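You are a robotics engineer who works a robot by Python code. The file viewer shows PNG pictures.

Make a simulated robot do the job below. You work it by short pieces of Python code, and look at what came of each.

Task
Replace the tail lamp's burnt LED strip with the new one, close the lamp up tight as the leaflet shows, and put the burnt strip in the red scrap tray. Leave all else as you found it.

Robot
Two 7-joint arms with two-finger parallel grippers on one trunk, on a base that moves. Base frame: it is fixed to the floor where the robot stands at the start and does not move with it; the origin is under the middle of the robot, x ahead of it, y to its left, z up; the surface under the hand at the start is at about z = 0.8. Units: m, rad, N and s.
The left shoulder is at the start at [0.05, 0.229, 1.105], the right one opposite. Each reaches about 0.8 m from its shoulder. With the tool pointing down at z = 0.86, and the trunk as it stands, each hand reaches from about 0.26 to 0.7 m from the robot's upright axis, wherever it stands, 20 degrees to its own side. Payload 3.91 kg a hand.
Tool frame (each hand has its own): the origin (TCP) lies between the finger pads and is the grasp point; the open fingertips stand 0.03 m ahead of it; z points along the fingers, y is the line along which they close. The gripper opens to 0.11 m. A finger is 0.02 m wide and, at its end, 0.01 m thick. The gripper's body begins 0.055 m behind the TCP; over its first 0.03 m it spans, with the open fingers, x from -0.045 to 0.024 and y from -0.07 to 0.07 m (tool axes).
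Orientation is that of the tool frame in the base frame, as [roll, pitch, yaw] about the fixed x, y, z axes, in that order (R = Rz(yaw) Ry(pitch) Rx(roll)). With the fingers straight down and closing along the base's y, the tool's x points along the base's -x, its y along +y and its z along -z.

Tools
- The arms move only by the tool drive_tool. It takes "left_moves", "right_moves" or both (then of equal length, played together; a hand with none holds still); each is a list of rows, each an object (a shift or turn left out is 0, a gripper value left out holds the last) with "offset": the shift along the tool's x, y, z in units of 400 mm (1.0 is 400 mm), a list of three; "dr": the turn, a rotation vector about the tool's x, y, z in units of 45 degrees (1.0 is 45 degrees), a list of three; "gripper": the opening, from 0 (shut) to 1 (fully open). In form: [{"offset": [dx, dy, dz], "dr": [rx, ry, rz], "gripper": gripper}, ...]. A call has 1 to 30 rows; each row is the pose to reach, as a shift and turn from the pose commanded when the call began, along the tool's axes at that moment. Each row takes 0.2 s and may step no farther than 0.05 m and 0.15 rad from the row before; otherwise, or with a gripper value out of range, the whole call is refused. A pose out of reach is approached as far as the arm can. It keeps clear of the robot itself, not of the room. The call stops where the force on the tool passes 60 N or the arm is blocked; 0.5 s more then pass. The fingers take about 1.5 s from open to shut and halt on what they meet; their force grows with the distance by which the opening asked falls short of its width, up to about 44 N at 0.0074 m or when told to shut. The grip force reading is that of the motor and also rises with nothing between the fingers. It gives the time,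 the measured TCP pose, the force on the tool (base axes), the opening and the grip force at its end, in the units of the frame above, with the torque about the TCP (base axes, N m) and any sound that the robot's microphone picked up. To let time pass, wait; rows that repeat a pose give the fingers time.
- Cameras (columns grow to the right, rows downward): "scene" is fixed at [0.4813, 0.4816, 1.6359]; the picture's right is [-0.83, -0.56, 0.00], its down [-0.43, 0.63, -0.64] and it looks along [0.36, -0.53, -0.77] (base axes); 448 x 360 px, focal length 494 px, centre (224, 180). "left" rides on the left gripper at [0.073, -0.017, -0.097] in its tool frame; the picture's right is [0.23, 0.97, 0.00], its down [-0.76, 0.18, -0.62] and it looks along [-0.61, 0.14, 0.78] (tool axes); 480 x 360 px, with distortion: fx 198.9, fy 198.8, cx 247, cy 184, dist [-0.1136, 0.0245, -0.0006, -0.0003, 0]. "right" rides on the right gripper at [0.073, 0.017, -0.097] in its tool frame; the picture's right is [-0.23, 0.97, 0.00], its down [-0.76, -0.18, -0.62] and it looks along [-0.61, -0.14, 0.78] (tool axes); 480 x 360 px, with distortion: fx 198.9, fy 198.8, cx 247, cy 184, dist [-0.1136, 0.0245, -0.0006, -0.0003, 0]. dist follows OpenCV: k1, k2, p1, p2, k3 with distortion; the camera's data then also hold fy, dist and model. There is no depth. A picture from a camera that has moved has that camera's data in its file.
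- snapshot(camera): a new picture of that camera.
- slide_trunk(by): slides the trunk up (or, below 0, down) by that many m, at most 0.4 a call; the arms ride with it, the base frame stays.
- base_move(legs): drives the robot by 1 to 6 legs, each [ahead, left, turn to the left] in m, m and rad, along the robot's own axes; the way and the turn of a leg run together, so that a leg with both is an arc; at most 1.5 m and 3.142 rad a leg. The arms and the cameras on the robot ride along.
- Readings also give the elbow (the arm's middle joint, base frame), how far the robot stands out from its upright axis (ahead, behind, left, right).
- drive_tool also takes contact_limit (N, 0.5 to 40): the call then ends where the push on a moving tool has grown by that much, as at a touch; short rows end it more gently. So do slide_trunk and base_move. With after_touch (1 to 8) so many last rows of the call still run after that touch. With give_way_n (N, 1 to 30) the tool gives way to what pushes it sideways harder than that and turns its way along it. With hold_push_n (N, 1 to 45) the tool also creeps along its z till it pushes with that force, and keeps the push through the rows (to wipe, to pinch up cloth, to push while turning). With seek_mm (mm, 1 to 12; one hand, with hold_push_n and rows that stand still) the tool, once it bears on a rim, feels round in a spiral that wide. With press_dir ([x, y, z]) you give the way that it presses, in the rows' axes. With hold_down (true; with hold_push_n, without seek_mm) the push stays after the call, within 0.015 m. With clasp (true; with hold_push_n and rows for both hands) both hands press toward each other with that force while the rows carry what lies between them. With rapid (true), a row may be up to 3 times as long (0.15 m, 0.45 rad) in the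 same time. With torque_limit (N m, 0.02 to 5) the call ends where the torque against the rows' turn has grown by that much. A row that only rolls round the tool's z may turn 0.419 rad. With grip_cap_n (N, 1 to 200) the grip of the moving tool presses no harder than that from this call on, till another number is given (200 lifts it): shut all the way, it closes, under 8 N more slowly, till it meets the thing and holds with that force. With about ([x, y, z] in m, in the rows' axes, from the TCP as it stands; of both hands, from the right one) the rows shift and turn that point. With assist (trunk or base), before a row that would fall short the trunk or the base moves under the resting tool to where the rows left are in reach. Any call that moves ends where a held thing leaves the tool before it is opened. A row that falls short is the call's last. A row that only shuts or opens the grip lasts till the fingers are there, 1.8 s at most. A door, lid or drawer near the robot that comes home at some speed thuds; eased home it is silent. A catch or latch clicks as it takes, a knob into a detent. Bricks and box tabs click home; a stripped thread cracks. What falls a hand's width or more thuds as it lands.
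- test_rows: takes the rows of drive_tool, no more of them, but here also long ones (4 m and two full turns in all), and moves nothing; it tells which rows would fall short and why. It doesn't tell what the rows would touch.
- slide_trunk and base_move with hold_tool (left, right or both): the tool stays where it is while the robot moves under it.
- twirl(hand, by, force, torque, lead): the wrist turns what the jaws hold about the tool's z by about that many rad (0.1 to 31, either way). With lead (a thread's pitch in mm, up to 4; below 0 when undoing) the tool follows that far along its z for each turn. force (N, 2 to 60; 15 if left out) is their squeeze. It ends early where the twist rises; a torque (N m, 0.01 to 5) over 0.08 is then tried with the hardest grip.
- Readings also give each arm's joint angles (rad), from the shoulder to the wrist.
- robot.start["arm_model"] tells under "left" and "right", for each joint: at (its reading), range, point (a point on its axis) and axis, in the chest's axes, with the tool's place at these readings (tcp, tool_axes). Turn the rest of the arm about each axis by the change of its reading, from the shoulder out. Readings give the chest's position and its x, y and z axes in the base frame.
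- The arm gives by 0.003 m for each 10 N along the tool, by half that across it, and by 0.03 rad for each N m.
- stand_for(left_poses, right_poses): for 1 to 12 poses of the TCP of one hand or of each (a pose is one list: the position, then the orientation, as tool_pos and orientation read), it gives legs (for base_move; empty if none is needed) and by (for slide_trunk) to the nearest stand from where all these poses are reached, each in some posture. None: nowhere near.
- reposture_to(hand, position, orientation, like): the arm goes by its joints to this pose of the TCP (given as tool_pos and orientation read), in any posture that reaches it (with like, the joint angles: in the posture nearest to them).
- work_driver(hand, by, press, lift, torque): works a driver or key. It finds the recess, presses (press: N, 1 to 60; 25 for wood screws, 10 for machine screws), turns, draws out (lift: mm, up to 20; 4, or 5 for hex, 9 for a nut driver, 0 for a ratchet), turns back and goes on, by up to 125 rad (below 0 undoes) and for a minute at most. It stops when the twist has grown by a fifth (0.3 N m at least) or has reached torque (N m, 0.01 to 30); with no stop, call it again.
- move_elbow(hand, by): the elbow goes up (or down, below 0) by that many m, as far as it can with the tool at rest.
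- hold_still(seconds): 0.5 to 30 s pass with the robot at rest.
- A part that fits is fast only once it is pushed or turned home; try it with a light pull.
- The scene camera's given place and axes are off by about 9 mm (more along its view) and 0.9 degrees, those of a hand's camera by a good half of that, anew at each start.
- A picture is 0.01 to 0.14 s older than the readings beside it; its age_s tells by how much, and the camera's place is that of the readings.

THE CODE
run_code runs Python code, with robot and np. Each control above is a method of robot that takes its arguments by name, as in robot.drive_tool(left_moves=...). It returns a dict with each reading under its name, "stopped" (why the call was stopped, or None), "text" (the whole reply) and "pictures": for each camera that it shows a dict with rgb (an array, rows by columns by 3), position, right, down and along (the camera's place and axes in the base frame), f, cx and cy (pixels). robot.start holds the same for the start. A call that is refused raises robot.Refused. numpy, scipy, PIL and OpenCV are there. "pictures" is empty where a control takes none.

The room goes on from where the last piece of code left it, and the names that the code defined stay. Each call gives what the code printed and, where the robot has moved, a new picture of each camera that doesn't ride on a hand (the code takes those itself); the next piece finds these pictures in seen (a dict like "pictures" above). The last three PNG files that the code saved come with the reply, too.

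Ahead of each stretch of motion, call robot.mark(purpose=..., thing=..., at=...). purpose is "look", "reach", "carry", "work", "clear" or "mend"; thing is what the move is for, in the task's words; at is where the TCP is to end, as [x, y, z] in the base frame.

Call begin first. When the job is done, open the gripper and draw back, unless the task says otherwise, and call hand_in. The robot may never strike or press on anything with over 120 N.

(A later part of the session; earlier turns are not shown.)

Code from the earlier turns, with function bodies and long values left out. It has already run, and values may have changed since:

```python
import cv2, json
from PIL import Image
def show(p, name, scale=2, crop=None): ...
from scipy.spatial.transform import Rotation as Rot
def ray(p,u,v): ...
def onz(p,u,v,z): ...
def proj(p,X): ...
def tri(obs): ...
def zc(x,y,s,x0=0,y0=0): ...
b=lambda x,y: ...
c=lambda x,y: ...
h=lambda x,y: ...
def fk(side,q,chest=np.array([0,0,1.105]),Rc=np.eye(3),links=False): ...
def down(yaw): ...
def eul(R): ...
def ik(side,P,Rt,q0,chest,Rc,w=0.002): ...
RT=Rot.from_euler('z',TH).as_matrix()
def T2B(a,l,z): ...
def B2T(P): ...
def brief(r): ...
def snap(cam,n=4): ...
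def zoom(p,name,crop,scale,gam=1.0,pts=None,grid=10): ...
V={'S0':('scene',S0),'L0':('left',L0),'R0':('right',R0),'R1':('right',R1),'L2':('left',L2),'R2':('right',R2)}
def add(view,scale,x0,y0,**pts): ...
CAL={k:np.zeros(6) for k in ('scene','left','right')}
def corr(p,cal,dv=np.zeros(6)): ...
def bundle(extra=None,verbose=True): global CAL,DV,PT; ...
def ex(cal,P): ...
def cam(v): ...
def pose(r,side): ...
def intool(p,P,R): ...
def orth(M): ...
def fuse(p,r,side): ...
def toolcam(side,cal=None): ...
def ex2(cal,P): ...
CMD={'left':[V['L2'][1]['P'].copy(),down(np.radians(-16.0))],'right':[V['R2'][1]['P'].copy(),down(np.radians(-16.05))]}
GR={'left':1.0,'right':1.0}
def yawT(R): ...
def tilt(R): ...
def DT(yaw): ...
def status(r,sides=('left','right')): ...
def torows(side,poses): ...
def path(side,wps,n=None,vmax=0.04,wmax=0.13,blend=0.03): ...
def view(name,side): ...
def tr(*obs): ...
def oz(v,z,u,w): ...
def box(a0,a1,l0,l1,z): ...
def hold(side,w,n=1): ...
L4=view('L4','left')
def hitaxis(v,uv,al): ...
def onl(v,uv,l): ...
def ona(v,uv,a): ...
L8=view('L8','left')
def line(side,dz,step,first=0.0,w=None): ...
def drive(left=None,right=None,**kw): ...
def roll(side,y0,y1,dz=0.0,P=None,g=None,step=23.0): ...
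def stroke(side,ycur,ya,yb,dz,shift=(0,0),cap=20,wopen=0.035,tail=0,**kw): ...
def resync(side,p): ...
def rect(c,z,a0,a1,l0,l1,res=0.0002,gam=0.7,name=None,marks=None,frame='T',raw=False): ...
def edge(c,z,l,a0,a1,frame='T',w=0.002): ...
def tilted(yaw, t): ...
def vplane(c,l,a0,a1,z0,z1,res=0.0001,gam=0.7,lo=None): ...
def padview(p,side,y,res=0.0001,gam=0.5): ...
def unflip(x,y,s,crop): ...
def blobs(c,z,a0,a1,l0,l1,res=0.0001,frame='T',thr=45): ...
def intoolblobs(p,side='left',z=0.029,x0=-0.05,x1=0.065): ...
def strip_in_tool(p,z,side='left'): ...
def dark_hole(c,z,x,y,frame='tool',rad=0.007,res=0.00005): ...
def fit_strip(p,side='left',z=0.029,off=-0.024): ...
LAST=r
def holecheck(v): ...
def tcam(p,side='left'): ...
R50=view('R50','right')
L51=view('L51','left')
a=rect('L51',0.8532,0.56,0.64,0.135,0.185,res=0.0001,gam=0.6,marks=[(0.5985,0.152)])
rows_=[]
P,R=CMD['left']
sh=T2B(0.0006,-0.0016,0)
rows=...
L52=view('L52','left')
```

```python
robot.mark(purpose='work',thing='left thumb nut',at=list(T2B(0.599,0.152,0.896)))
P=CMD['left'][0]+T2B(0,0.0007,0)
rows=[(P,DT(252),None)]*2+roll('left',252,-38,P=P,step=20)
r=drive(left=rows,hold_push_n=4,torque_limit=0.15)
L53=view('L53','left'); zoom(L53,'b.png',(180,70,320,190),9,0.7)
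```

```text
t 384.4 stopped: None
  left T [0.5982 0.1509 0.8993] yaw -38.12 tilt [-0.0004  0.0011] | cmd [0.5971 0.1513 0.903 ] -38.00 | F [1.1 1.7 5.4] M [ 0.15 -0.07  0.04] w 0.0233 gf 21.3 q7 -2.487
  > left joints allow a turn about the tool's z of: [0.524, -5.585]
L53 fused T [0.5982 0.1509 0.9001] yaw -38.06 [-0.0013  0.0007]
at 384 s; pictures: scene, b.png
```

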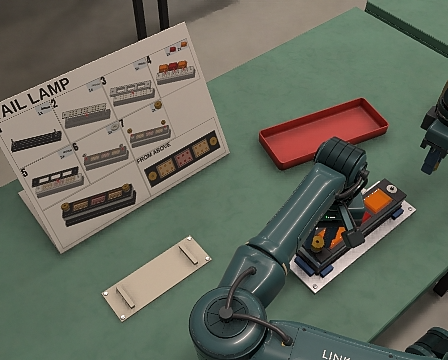

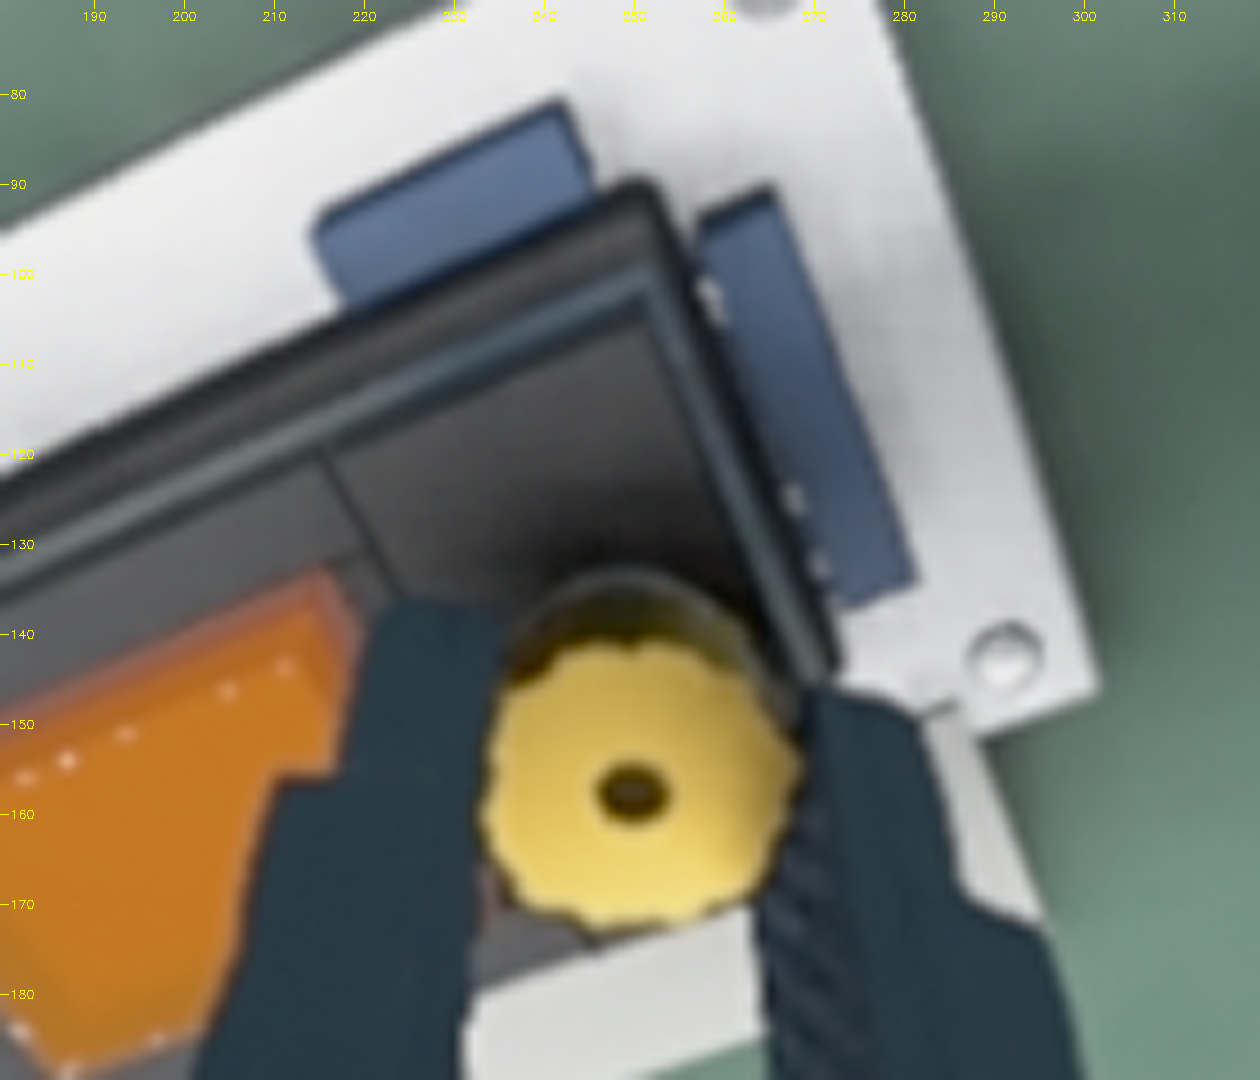

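```python
CMD['left'][0]=T2B(0.5978,0.1503,0.8981)
def nut_top(p,side,al):
    tc=tcam(p,side); z=0.022
    im,As,ls=rect(tc,z,-0.009,0.009,-0.009,0.009,res=0.00005,raw=True,frame='tool')
    g=cv2.GaussianBlur(im.astype(np.float32).mean(2),(0,0),3); med=np.median(g); m=np.abs(g-med)>0.5*np.abs(g-med)[60:300,60:300].max()
    n,lab,st_,cen=cv2.connectedComponentsWithStats(m.astype(np.uint8))
    i=1+np.argmin([np.linalg.norm(cen[k]-180)+(1000 if st_[k,4]<2000 else 0) for k in range(1,n)])
    x,y=As[0]-0.00005*cen[i][1],ls[0]-0.00005*cen[i][0]
    uv=proj(tc,[x,y,z])[0]; c_=corr(p,CAL[side]); o,d=ray(c_,*uv); A=T2B(al[0],al[1],0); t=np.dot(A[:2]-o[:2],d[:2])/np.dot(d[:2],d[:2])
    return np.array([x,y]).round(4),B2T(o+t*d)
print('as found',nut_top(L4,'left',(0.5985,0.1518)),'now',nut_top(L53,'left',(0.5985,0.1518)))
turnedL=290
for i in range(4):
    r=stroke('left',-38,252,-38,-0.0008,shift=(0.0006,0.0012) if i==0 else (0,0),torque_limit=0.12)
    p=fuse(snap('left'),LAST,'left'); print('   top',nut_top(p,'left',(0.5985,0.1518)))
    if r['stopped'] or np.linalg.norm(r['left_ft_force'])>8: break
    turnedL+=290
print(turnedL)
zoom(p,'b.png',(180,70,320,190),9,0.7)
```

```text
as found (array([0.0008, 0.0002]), array([0.5985, 0.1518, 0.8723])) now (array([ 0.0013, -0.0002]), array([0.5982, 0.1511, 0.8759]))
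  regrip F [-0.1  0.8 -0.2] w 0.0248
t 392.6 stopped: None
  left T [0.5979 0.1527 0.8968] yaw -37.95 tilt [ 0.0012 -0.0001] | cmd [0.5984 0.1515 0.8973] -38.00 | F [-3.6  0.8  0.8] M [0.1  0.04 0.04] w 0.0248 gf 17.0 q7 -2.487
  > left joints allow a turn about the tool's z of: [0.524, -5.585]
   top (array([-0.0006,  0.    ]), array([0.5987, 0.1522, 0.8764]))
  regrip F [-1.9  1.3  0.2] w 0.0239
t 400.7 stopped: None
  left T [0.5993 0.1528 0.8966] yaw -38.06 tilt [-0.0049  0.0018] | cmd [0.5984 0.1515 0.8965] -38.00 | F [-2.5  1.4  0.9] M [-0.01  0.02  0.04] w 0.0237 gf 20.3 q7 -2.491
  > left joints allow a turn about the tool's z of: [0.524, -5.585]
   top (array([-0.0005, -0.    ]), array([0.5988, 0.1526, 0.8764]))
  regrip F [-2.6  1.4  0.2] w 0.0252
t 408.5 stopped: None
  left T [0.5993 0.1506 0.8957] yaw -37.95 tilt [-0.0074 -0.0013] | cmd [0.5984 0.1515 0.8957] -38.00 | F [-1.6  0.6 -0.1] M [0.12 0.01 0.03] w 0.025 gf 17.0 q7 -2.491
  > left joints allow a turn about the tool's z of: [0.524, -5.585]
   top (array([ 0.0002, -0.    ]), array([0.5982, 0.1512, 0.8756]))
  regrip F [-0.5  0.6  1.8] w 0.0243
t 416.3 stopped: None
  left T [0.598  0.1522 0.8949] yaw -37.89 tilt [-0.0022 -0.0028] | cmd [0.5984 0.1515 0.8949] -38.00 | F [-1.5  2.6 -0.8] M [0.09 0.07 0.02] w 0.024 gf 20.7 q7 -2.485
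  > left joints allow a turn about the tool's z of: [0.524, -5.585]
   top (array([-0.0003,  0.    ]), array([0.5986, 0.1519, 0.873 ]))
1450
at 416 s; pictures: scene, b.png
```

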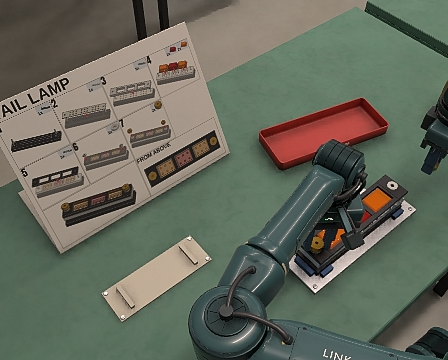

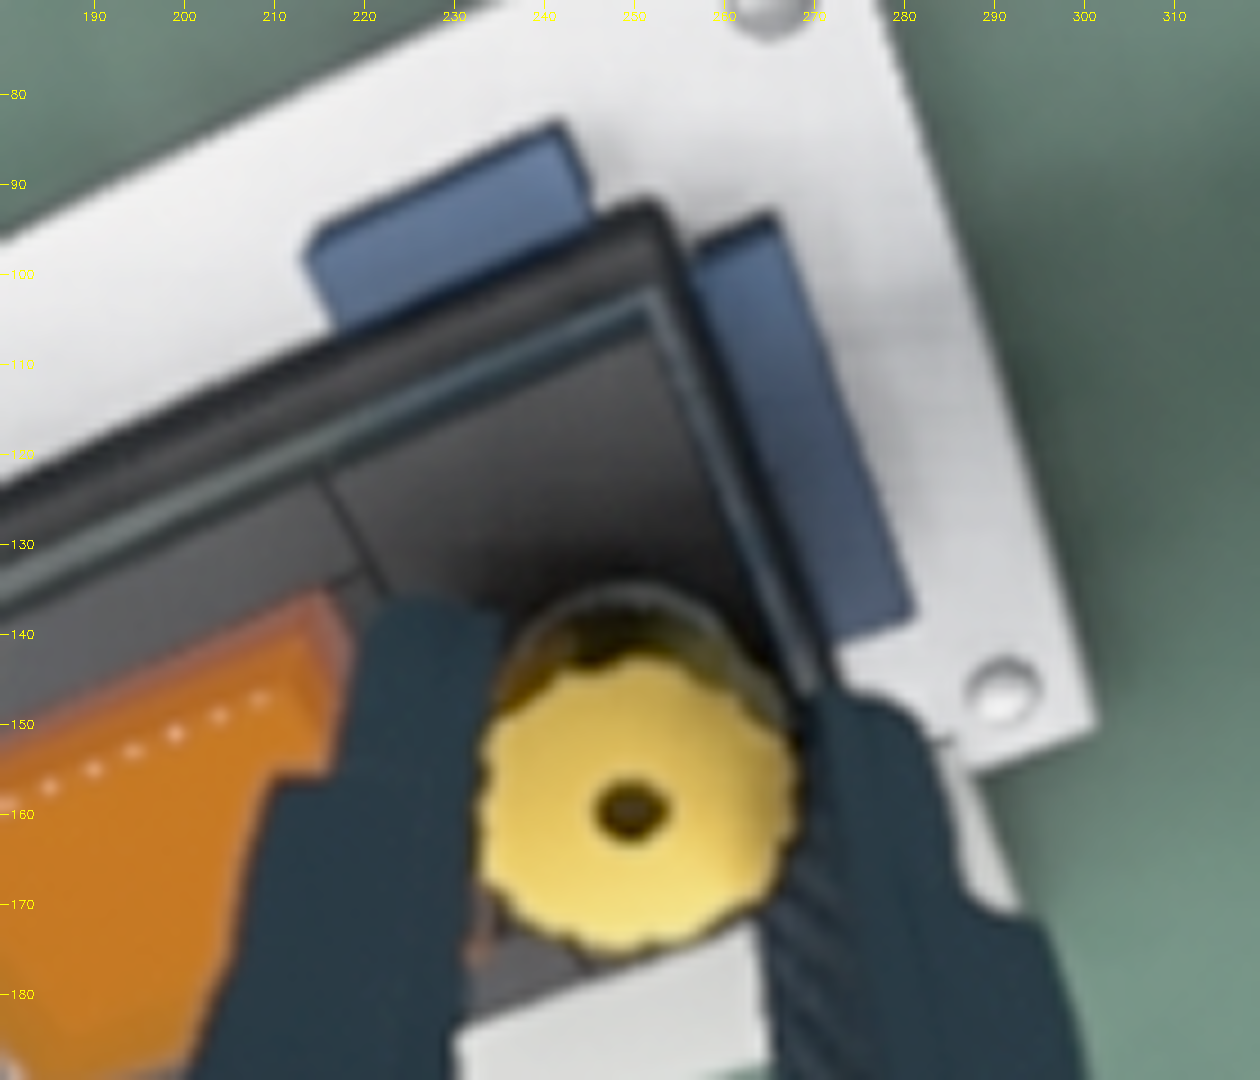

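```python
def stroke2(side,ycur,ya,yb,dz,shift=(0,0),cap=20,step=14,wopen=0.035,**kw):
    P=CMD[side][0]+T2B(shift[0],shift[1],0)
    rows=hold(side,wopen)+roll(side,ycur,ya,P=P)+[(P,DT(ya),0.0)]
    r=drive(**{side:rows},grip_cap_n=cap,quiet=True)
    assert r['stopped'] is None, r['stopped']
    print('  regrip F',B2T(r[side+'_ft_force']).round(1),'w',r[side+'_width'])
    return drive(**{side:roll(side,ya,yb,dz=dz,step=step)},**kw)
for i in range(3):
    r=stroke2('left',-38,252,-38,-0.0008,shift=(-0.0005,0.0007) if i==0 else (0,0),torque_limit=0.08)
    p=fuse(snap('left'),LAST,'left'); print('   top',nut_top(p,'left',(0.5985,0.1518)))
    if r['stopped'] or np.linalg.norm(r['left_ft_force'])>8: break
    turnedL+=290
print(turnedL)
L54=view('L54','left'); R54=view('R54','right')
zoom(p,'b.png',(180,70,320,190),9,0.7)
a=zoom(R50,None,(270,90,400,190),6,0.7);b_=zoom(R54,None,(270,90,400,190),6,0.7)
Image.fromarray(np.hstack([a,b_])).save('a.png')
```

```text
regrip F [ 0.1 -0.6 -0.6] w 0.025
t 427.0 stopped: stopped in row 16 (left hand): the torque grew by the amount asked; the commanded pose is now the measured one
  left T [0.597  0.1513 0.894 ] yaw 45.83 tilt [-0.0074 -0.0039] | cmd [0.597  0.1513 0.894 ] 45.83 | F [-0.  -0.3  0. ] M [-0.02  0.03 -0.02] w 0.0235 gf 16.2 q7 -1.031
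  > left joints allow a turn about the tool's z of: [1.92, -4.014]
  > stopped in row 16 (left hand): the torque grew by the amount asked; the commanded pose is now the measured one
   top (array([-0.0008, -0.    ]), array([0.5982, 0.152 , 0.8724]))
1450
L54 fused T [0.5979 0.1517 0.8942] yaw 45.91 [-0.0067 -0.004 ]
R54 fused T [ 0.5747 -0.1391  0.9259] yaw 9.70 [-0.002  -0.0073]
at 433 s; pictures: scene, b.png, a.png
```

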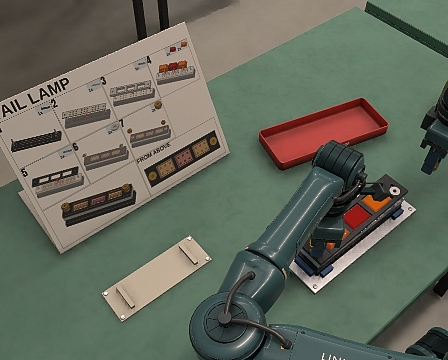

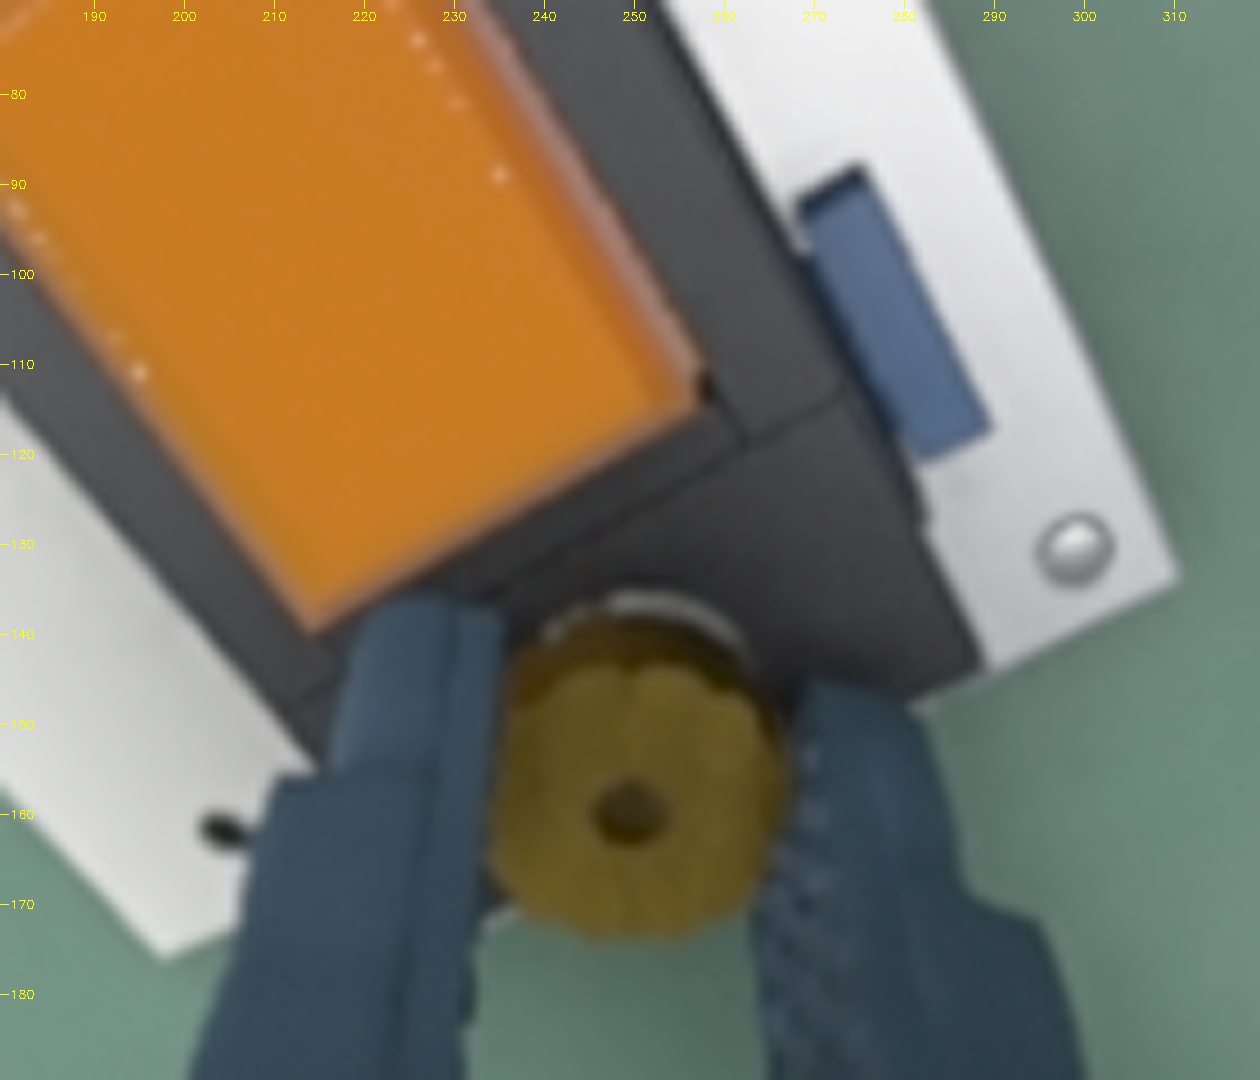

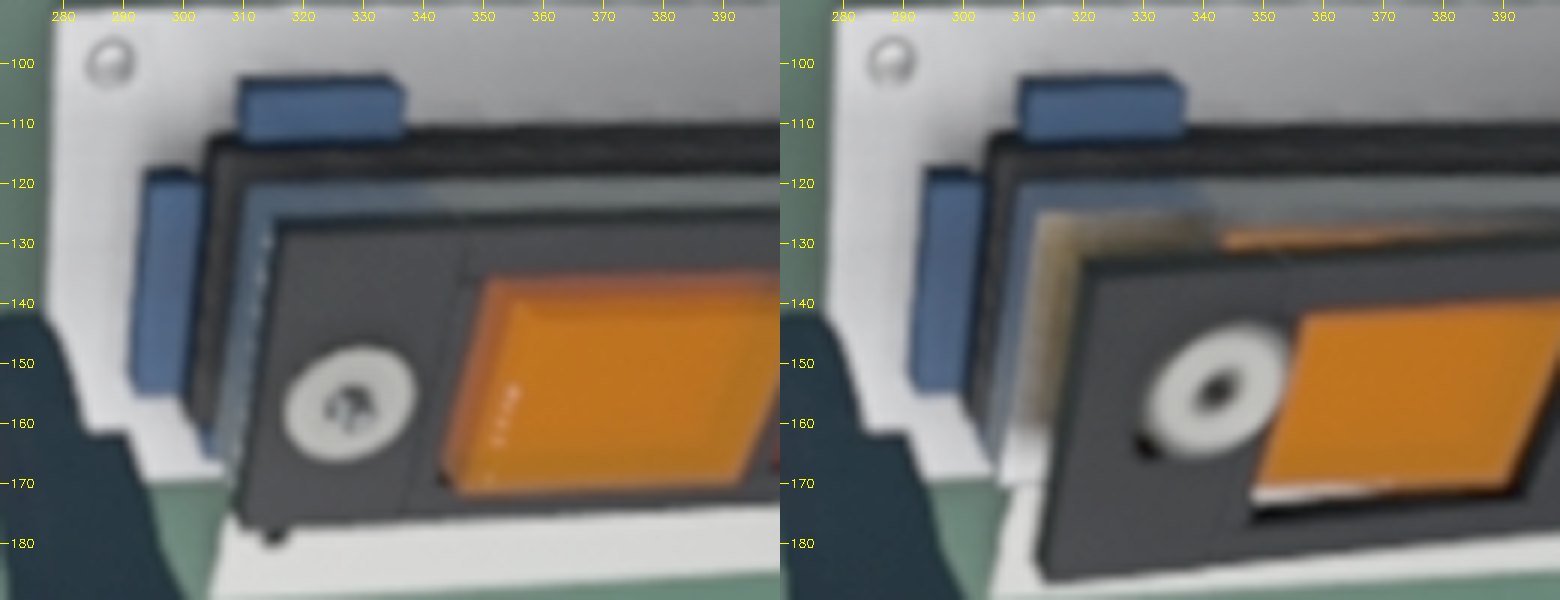

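```python
ps=[robot.snapshot(camera='right') for i in range(3)]
print([q['text'][:60] for q in ps])
Image.fromarray(np.hstack([zoom(q['pictures']['right'],None,(295,115,375,195),6,0.7) for q in ps])).save('a.png')
S54=snap('scene',2); zoom(S54,'c.png',(340,160,420,240),12,0.6)
```

```text
['taken', 'taken', 'taken']
at 435 s; pictures: a.png, c.png
```

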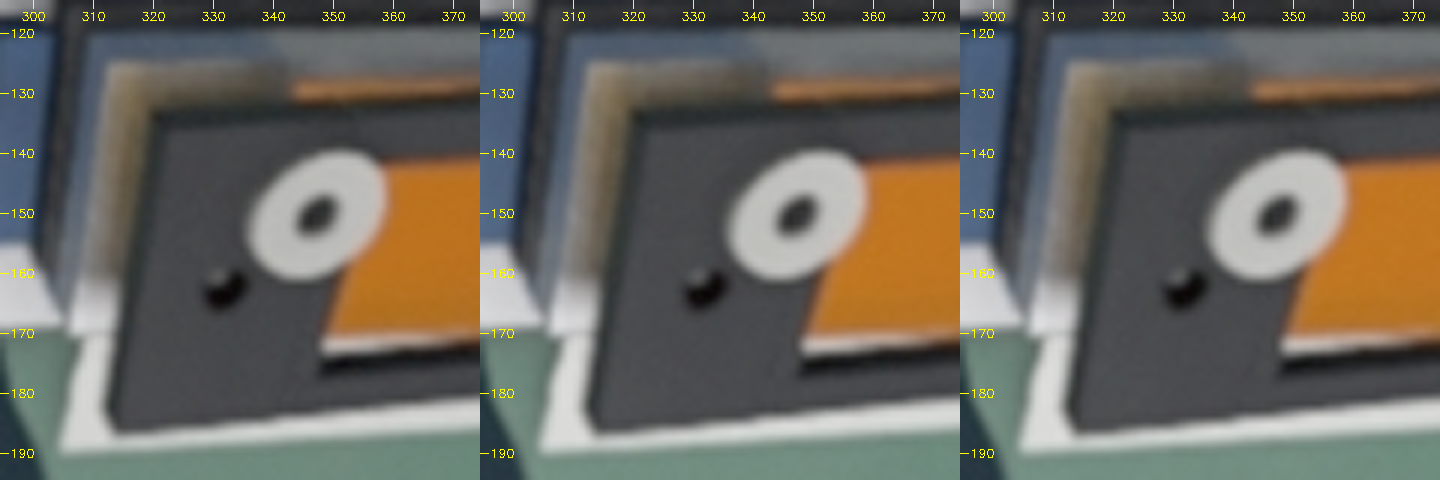

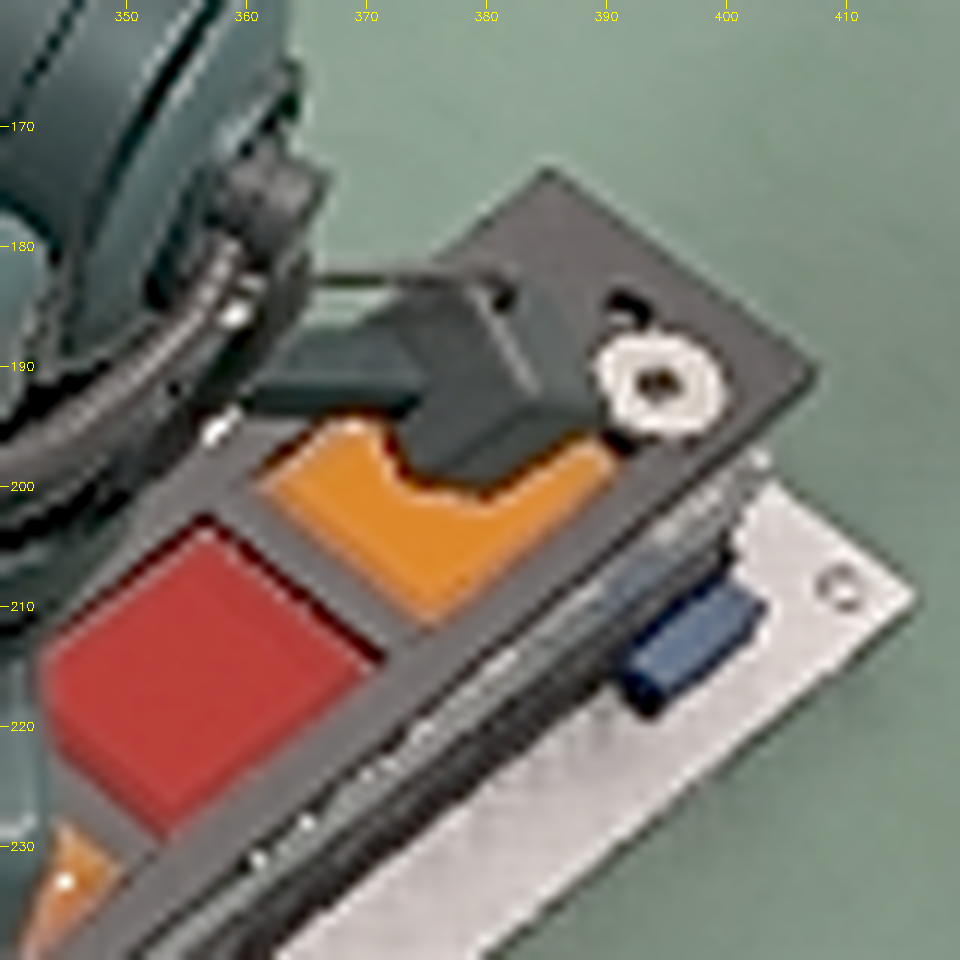

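```python
robot.mark(purpose='mend',thing='left thumb nut',at=list(T2B(0.598,0.1517,0.896)))
CMD['left']=[T2B(0.5977,0.1517,0.8942),DT(45.9)]
r=drive(left=roll('left',45.9,252,dz=0.0006,step=20))
R55=fuse(robot.snapshot(camera='right')['pictures']['right'],LAST,'right')
zoom(R55,'a.png',(290,105,400,195),9,0.7)
```

```text
t 437.5 stopped: None
  left T [0.5971 0.1515 0.8945] yaw -108.02 tilt [ 0.0006 -0.0033] | cmd [0.5977 0.1517 0.8948] -108.00 | F [-0.  -0.2  0.8] M [-0.01 -0.01 -0.04] w 0.0235 gf 17.0 q7 2.543
  > left joints allow a turn about the tool's z of: [5.585, -0.524]
at 437 s; pictures: scene, a.png
```

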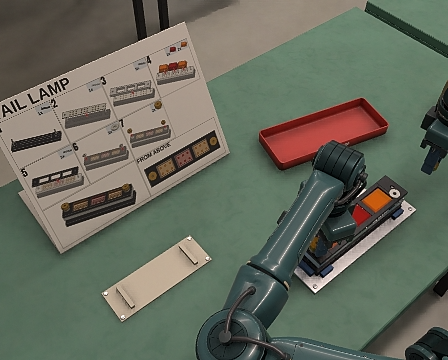

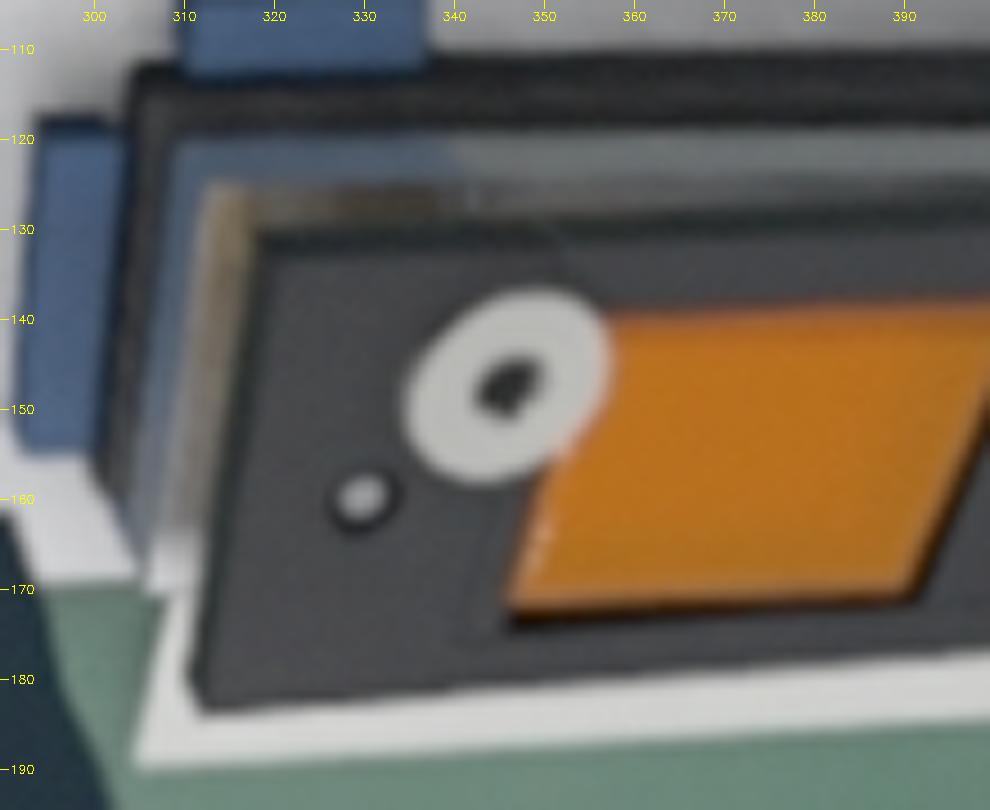

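```python
t1=robot.snapshot(camera='right')
R55=view('R55','right'); S55=snap('scene',8); V['S55']=('scene',S55)
sR=(0.5982,-0.0637)
print('tip',hitaxis('R55',zc(362,497,9,290,105),sR),'hole',hitaxis('R55',zc(362,500,9,290,105),sR))
print('flat washer',hitaxis('R50',zc(350,403,6,270,90),sR))
print('corner near-right top now',hitaxis('R55',zc(268,254,9,290,105),(0.5703,-0.0778)),'flat',hitaxis('R50',zc(283,232,6,270,90),(0.5703,-0.0778)))
print('corner far-right now',hitaxis('R55',zc(200,715,9,290,105),(0.6262,-0.0778)),'flat',hitaxis('R50',zc(243,533,6,270,90),(0.6262,-0.0778)))
zoom(R55,'a.png',(300,115,370,190),14,0.7)
zoom(S55,'c.png',(350,165,420,225),14,0.6)
rect('R55',0.8635,0.56,0.635,-0.085,-0.015,res=0.0001,name='b.png')
```

```text
R55 fused T [ 0.5748 -0.1391  0.9259] yaw 9.70 [-0.0019 -0.0072]
tip [ 0.5989 -0.0646  0.8643] hole [ 0.599  -0.0648  0.8648]
flat washer [ 0.5987 -0.0644  0.8589]
corner near-right top now [ 0.5713 -0.079   0.8645] flat [ 0.5709 -0.0785  0.8554]
corner far-right now [ 0.6264 -0.0781  0.8652] flat [ 0.626  -0.0774  0.8562]
at 437 s; pictures: a.png, c.png, b.png
```

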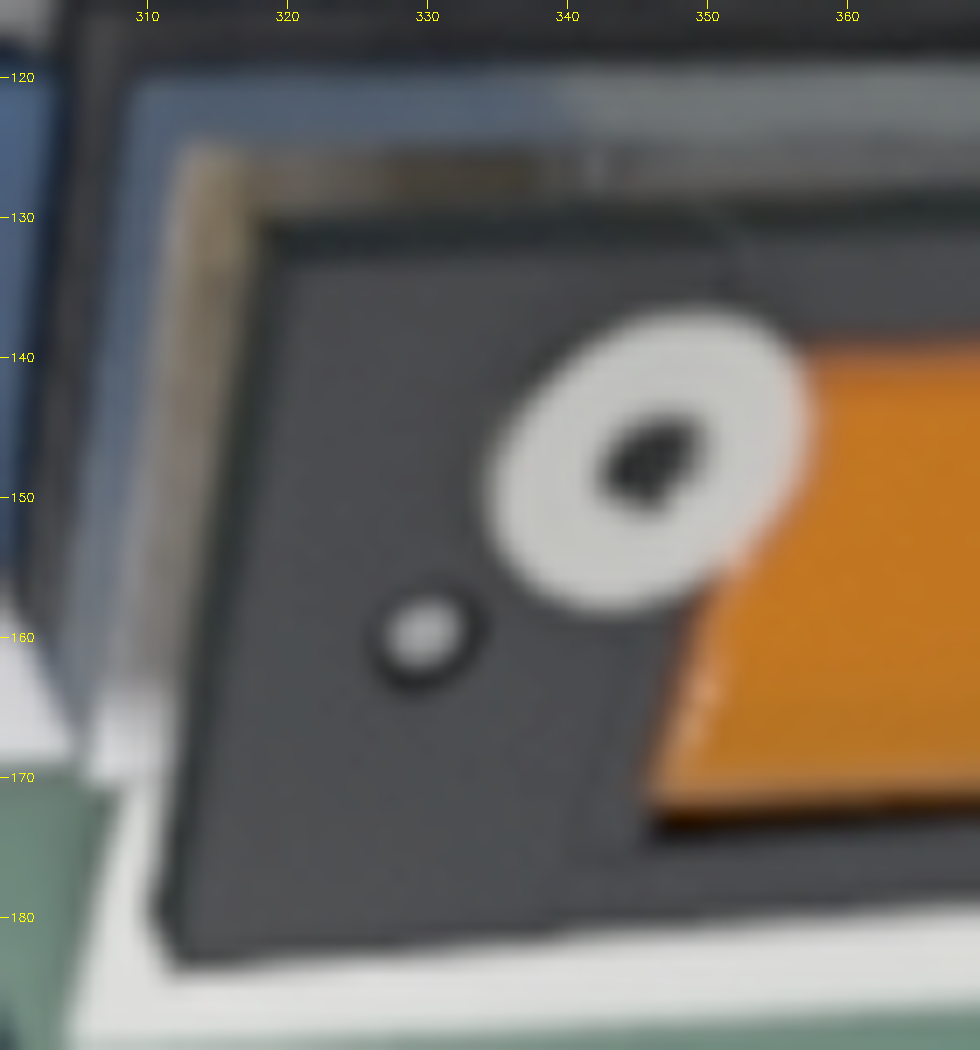

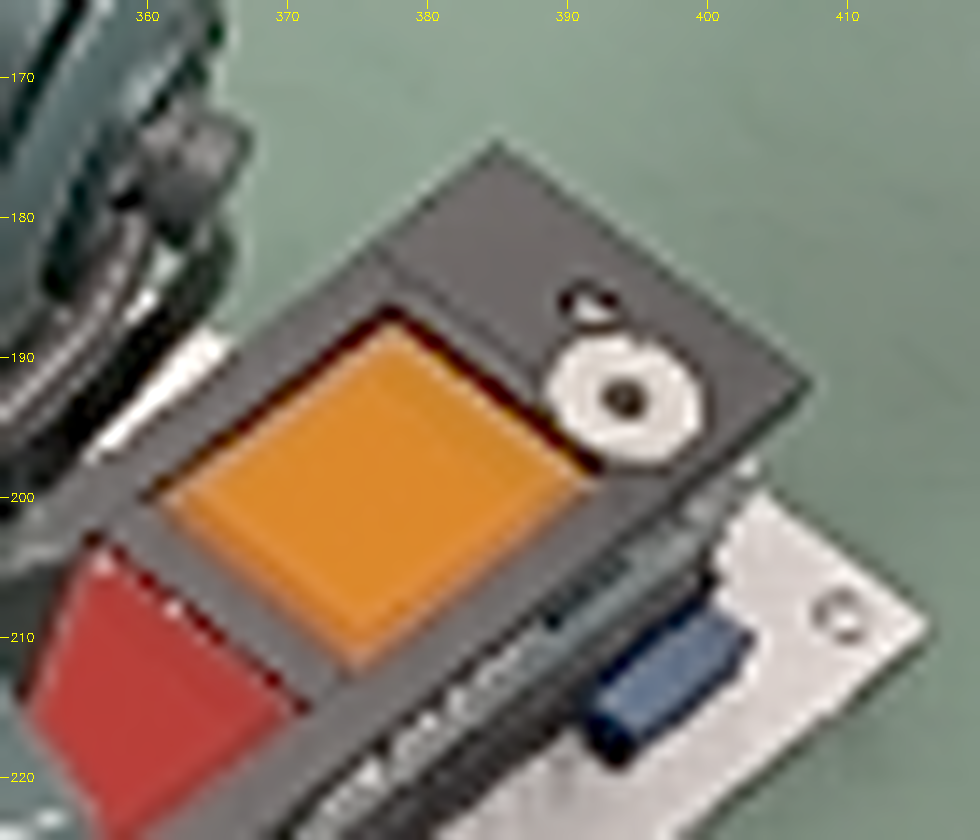

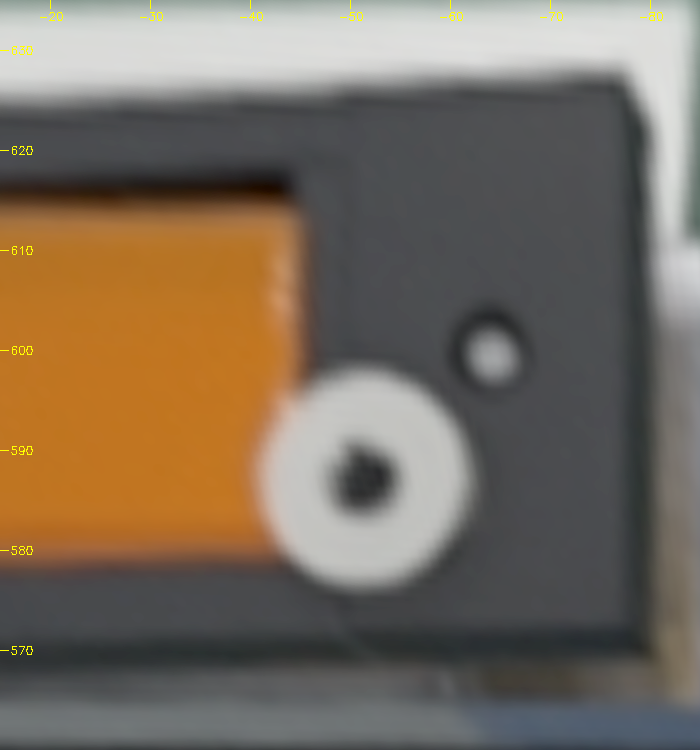

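```python
robot.mark(purpose='mend',thing='right thumb nut',at=list(T2B(0.575,-0.16,0.835)))
r=drive(right=path('right',[((0.575,-0.158,0.89),DT(5),None),((0.575,-0.16,0.843),DT(0),None)],n=8,blend=0.015))
r=drive(right=line('right',-0.012,0.001,first=-0.002),contact_limit=2.5)
NUTR_PARK=B2T(CMD['right'][0]).copy(); print(NUTR_PARK,B2T(pose(r,'right')[0]))
Rw=Rot.from_rotvec(T2B(-1,0,0)*np.radians(2.4)).as_matrix()@DT(0); print(RT.T@Rw)
```

```text
t 439.4 stopped: None
  right T [ 0.5735 -0.1597  0.8435] yaw -0.13 tilt [-0.006  -0.0106] | cmd [ 0.575 -0.16   0.843] 0.00 | F [-0.5 -0.2  0.4] M [ 0.01 -0.01 -0.01] w 0.0242 gf 20.9 q7 -2.012
  > right joints allow a turn about the tool's z of: [5.061, -0.873]
t 442.0 stopped: stopped in row 10 (right hand): the force on the tool changed by as much as was asked; the commanded pose now lies on the row's line, as far along as the tool got
  right T [ 0.5743 -0.1599  0.8354] yaw -0.13 tilt [-0.006  -0.0106] | cmd [ 0.5743 -0.1599  0.8354] 0.00 | F [-0.6 -0.9  0.4] M [ 0.02 -0.03 -0.03] w 0.0242 gf 21.5 q7 -2.016
  > right joints allow a turn about the tool's z of: [5.061, -0.873]
  > stopped in row 10 (right hand): the force on the tool changed by as much as was asked; the commanded pose now lies on the row's line, as far along as the tool got
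[ 0.575  -0.16    0.8354] [ 0.5743 -0.1599  0.8354]
[[-1.      0.     -0.    ]
 [-0.      0.9991 -0.0419]
 [ 0.     -0.0419 -0.9991]]
at 442 s; pictures: scene
```

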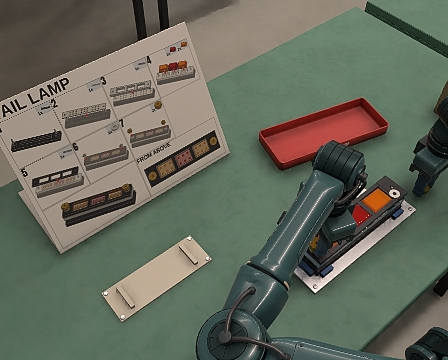

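```python
import inspect
print(CMD, GR)
p=snap('scene',4)
zoom(p,'s.png',(100,60,400,300),3,1.0)
```

```text
{'left': [array([ 0.6164, -0.0189,  0.8948]), array([[ 0.5592,  0.829 ,  0.    ],
       [ 0.829 , -0.5592,  0.    ],
       [ 0.    ,  0.    , -1.    ]])], 'right': [array([ 0.5086, -0.3123,  0.8354]), array([[-0.9613,  0.2756,  0.    ],
       [ 0.2756,  0.9613,  0.    ],
       [ 0.    ,  0.    , -1.    ]])]} {'left': 0.0, 'right': 0.0}
at 442 s; pictures: s.png
```

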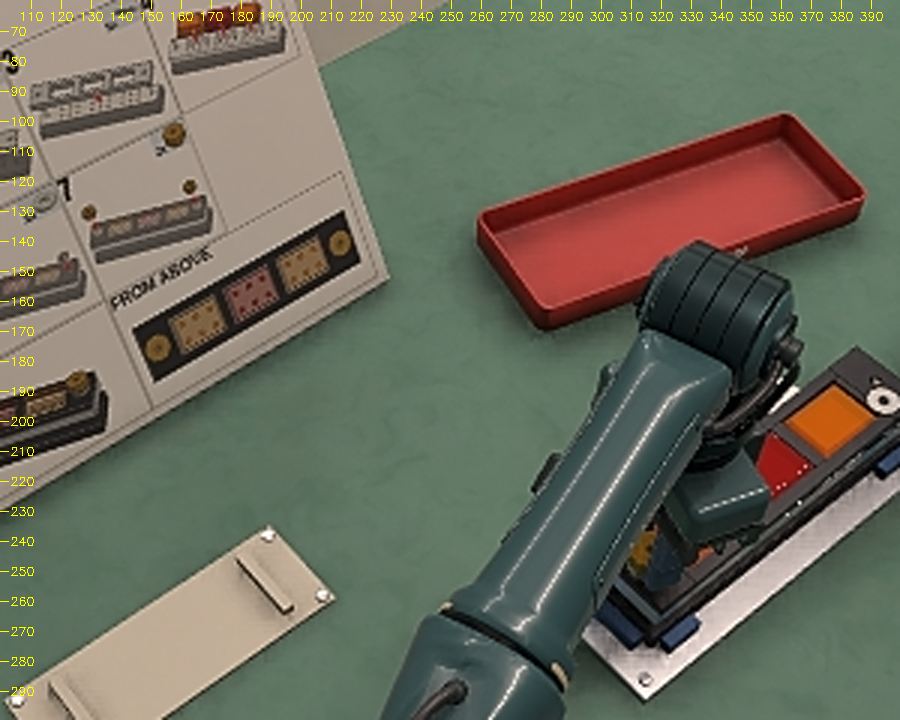

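```python
pr=view('r_now','right'); pl=view('l_now','left')
zoom(pr,'r.png',(0,0,480,360),2,0.8,grid=20)
zoom(pl,'l.png',(0,0,480,360),2,0.8,grid=20)
zoom(p,'s.png',(280,140,448,310),5,0.8)
print(Rw, B2T(Rw[:,2]), B2T(Rw[:,1]), B2T(Rw[:,0]))
```

```text
r_now fused T [ 0.5746 -0.1599  0.8354] yaw -0.14 [-0.0052 -0.01  ]
l_now fused T [0.598  0.1517 0.8954] yaw -108.08 [ 0.0004 -0.004 ]
[[-0.9613  0.2754 -0.0115]
 [ 0.2756  0.9604 -0.0403]
 [ 0.     -0.0419 -0.9991]] [-0.     -0.0419 -0.9991] [ 0.      0.9991 -0.0419] [-1. -0.  0.]
at 442 s; pictures: r.png, l.png, s.png
```

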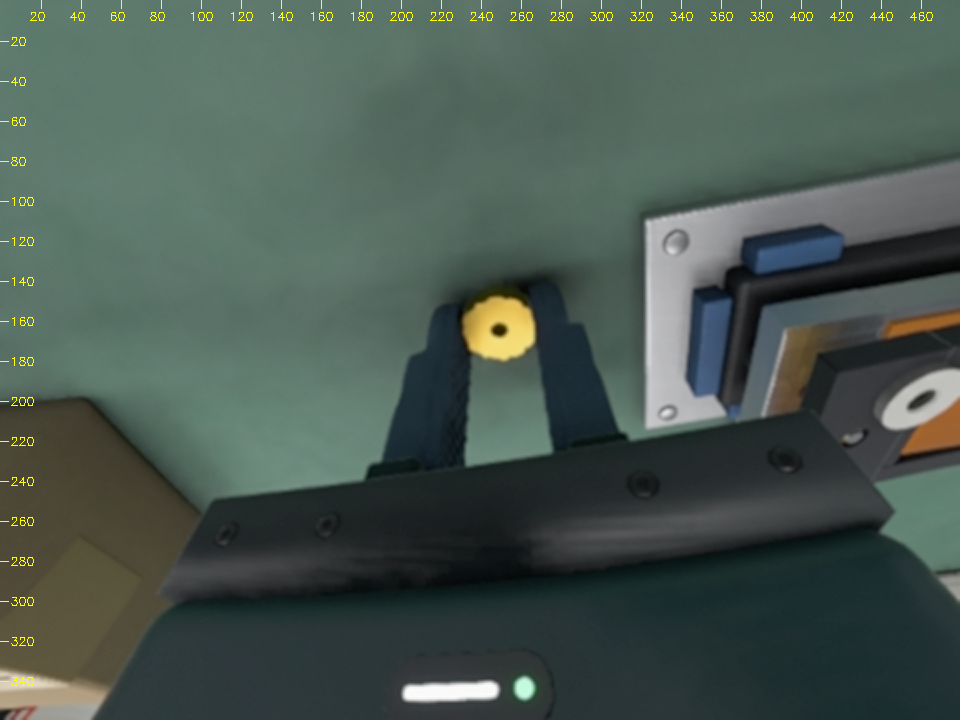

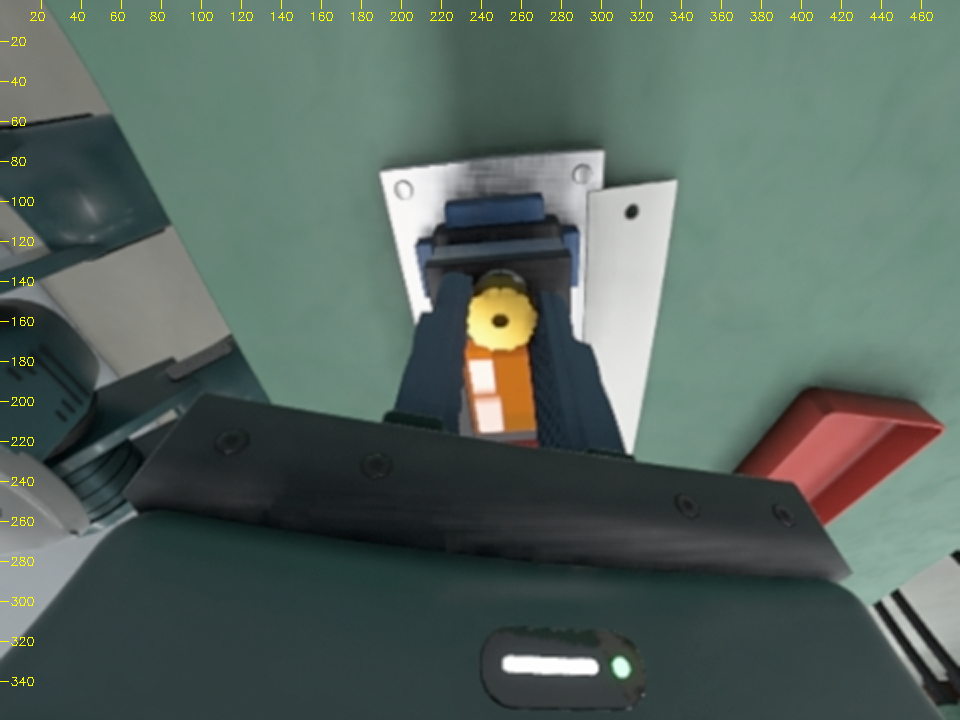

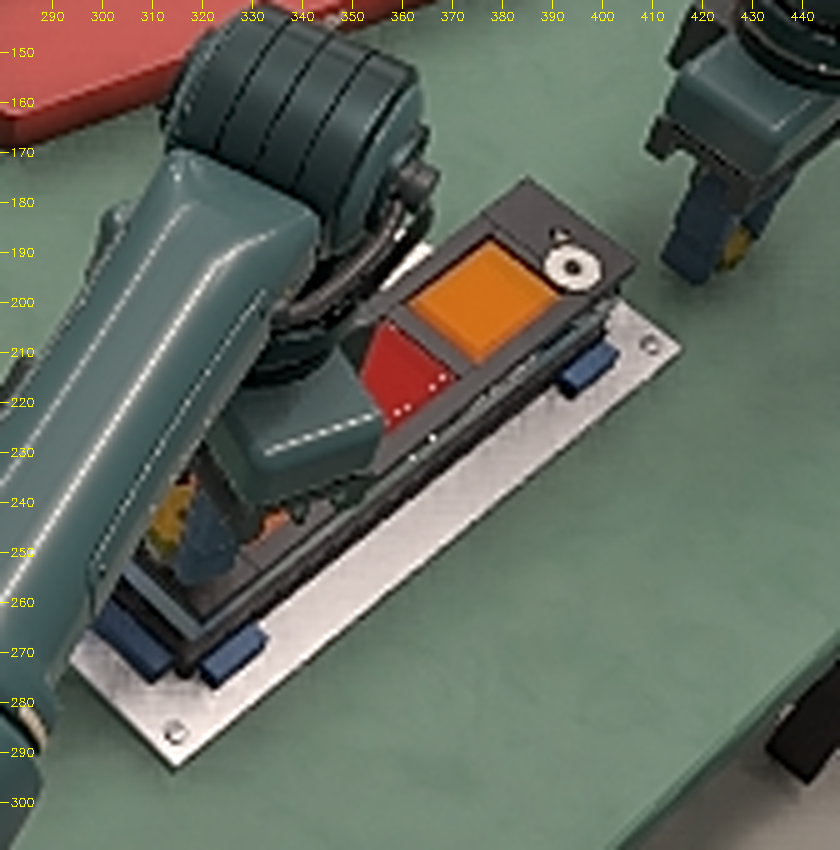

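```python
CMD['right'][1]=pose(LAST,'right')[1].copy()
robot.mark(purpose='mend',thing='right washer',at=list(T2B(0.584,-0.052,0.8945)))
rows=hold('right',0.036)+path('right',[((0.575,-0.160,0.905),None,0.036),((0.578,-0.125,0.915),DT(0),0.034),((0.584,-0.0515,0.908),Rw,0.030)],vmax=0.03,blend=0.02)
r=drive(right=rows)
pr=view('w1','right')
zoom(pr,'r.png',(160,80,340,240),5,0.8,grid=10)
rect('w1',0.8655,0.555,0.64,-0.10,-0.01,res=0.0001,name='rr.png',marks=[(0.5865,-0.052),(0.5983,-0.0638)])
```

```text
t 444.6 stopped: None
  right T [ 0.5835 -0.0521  0.9085] yaw -0.42 tilt [ 0.0077 -0.0356] | cmd [ 0.584  -0.0515  0.908 ] 0.00 | F [-0.2 -0.1 -0.4] M [-0.03 -0.03  0.03] w 0.0311 gf 0.0 q7 -1.758
  > right joints allow a turn about the tool's z of: [4.712, -1.222]
w1 fused T [ 0.5829 -0.0523  0.9084] yaw -0.36 [ 0.0074 -0.0357]
at 445 s; pictures: scene, r.png, rr.png
```

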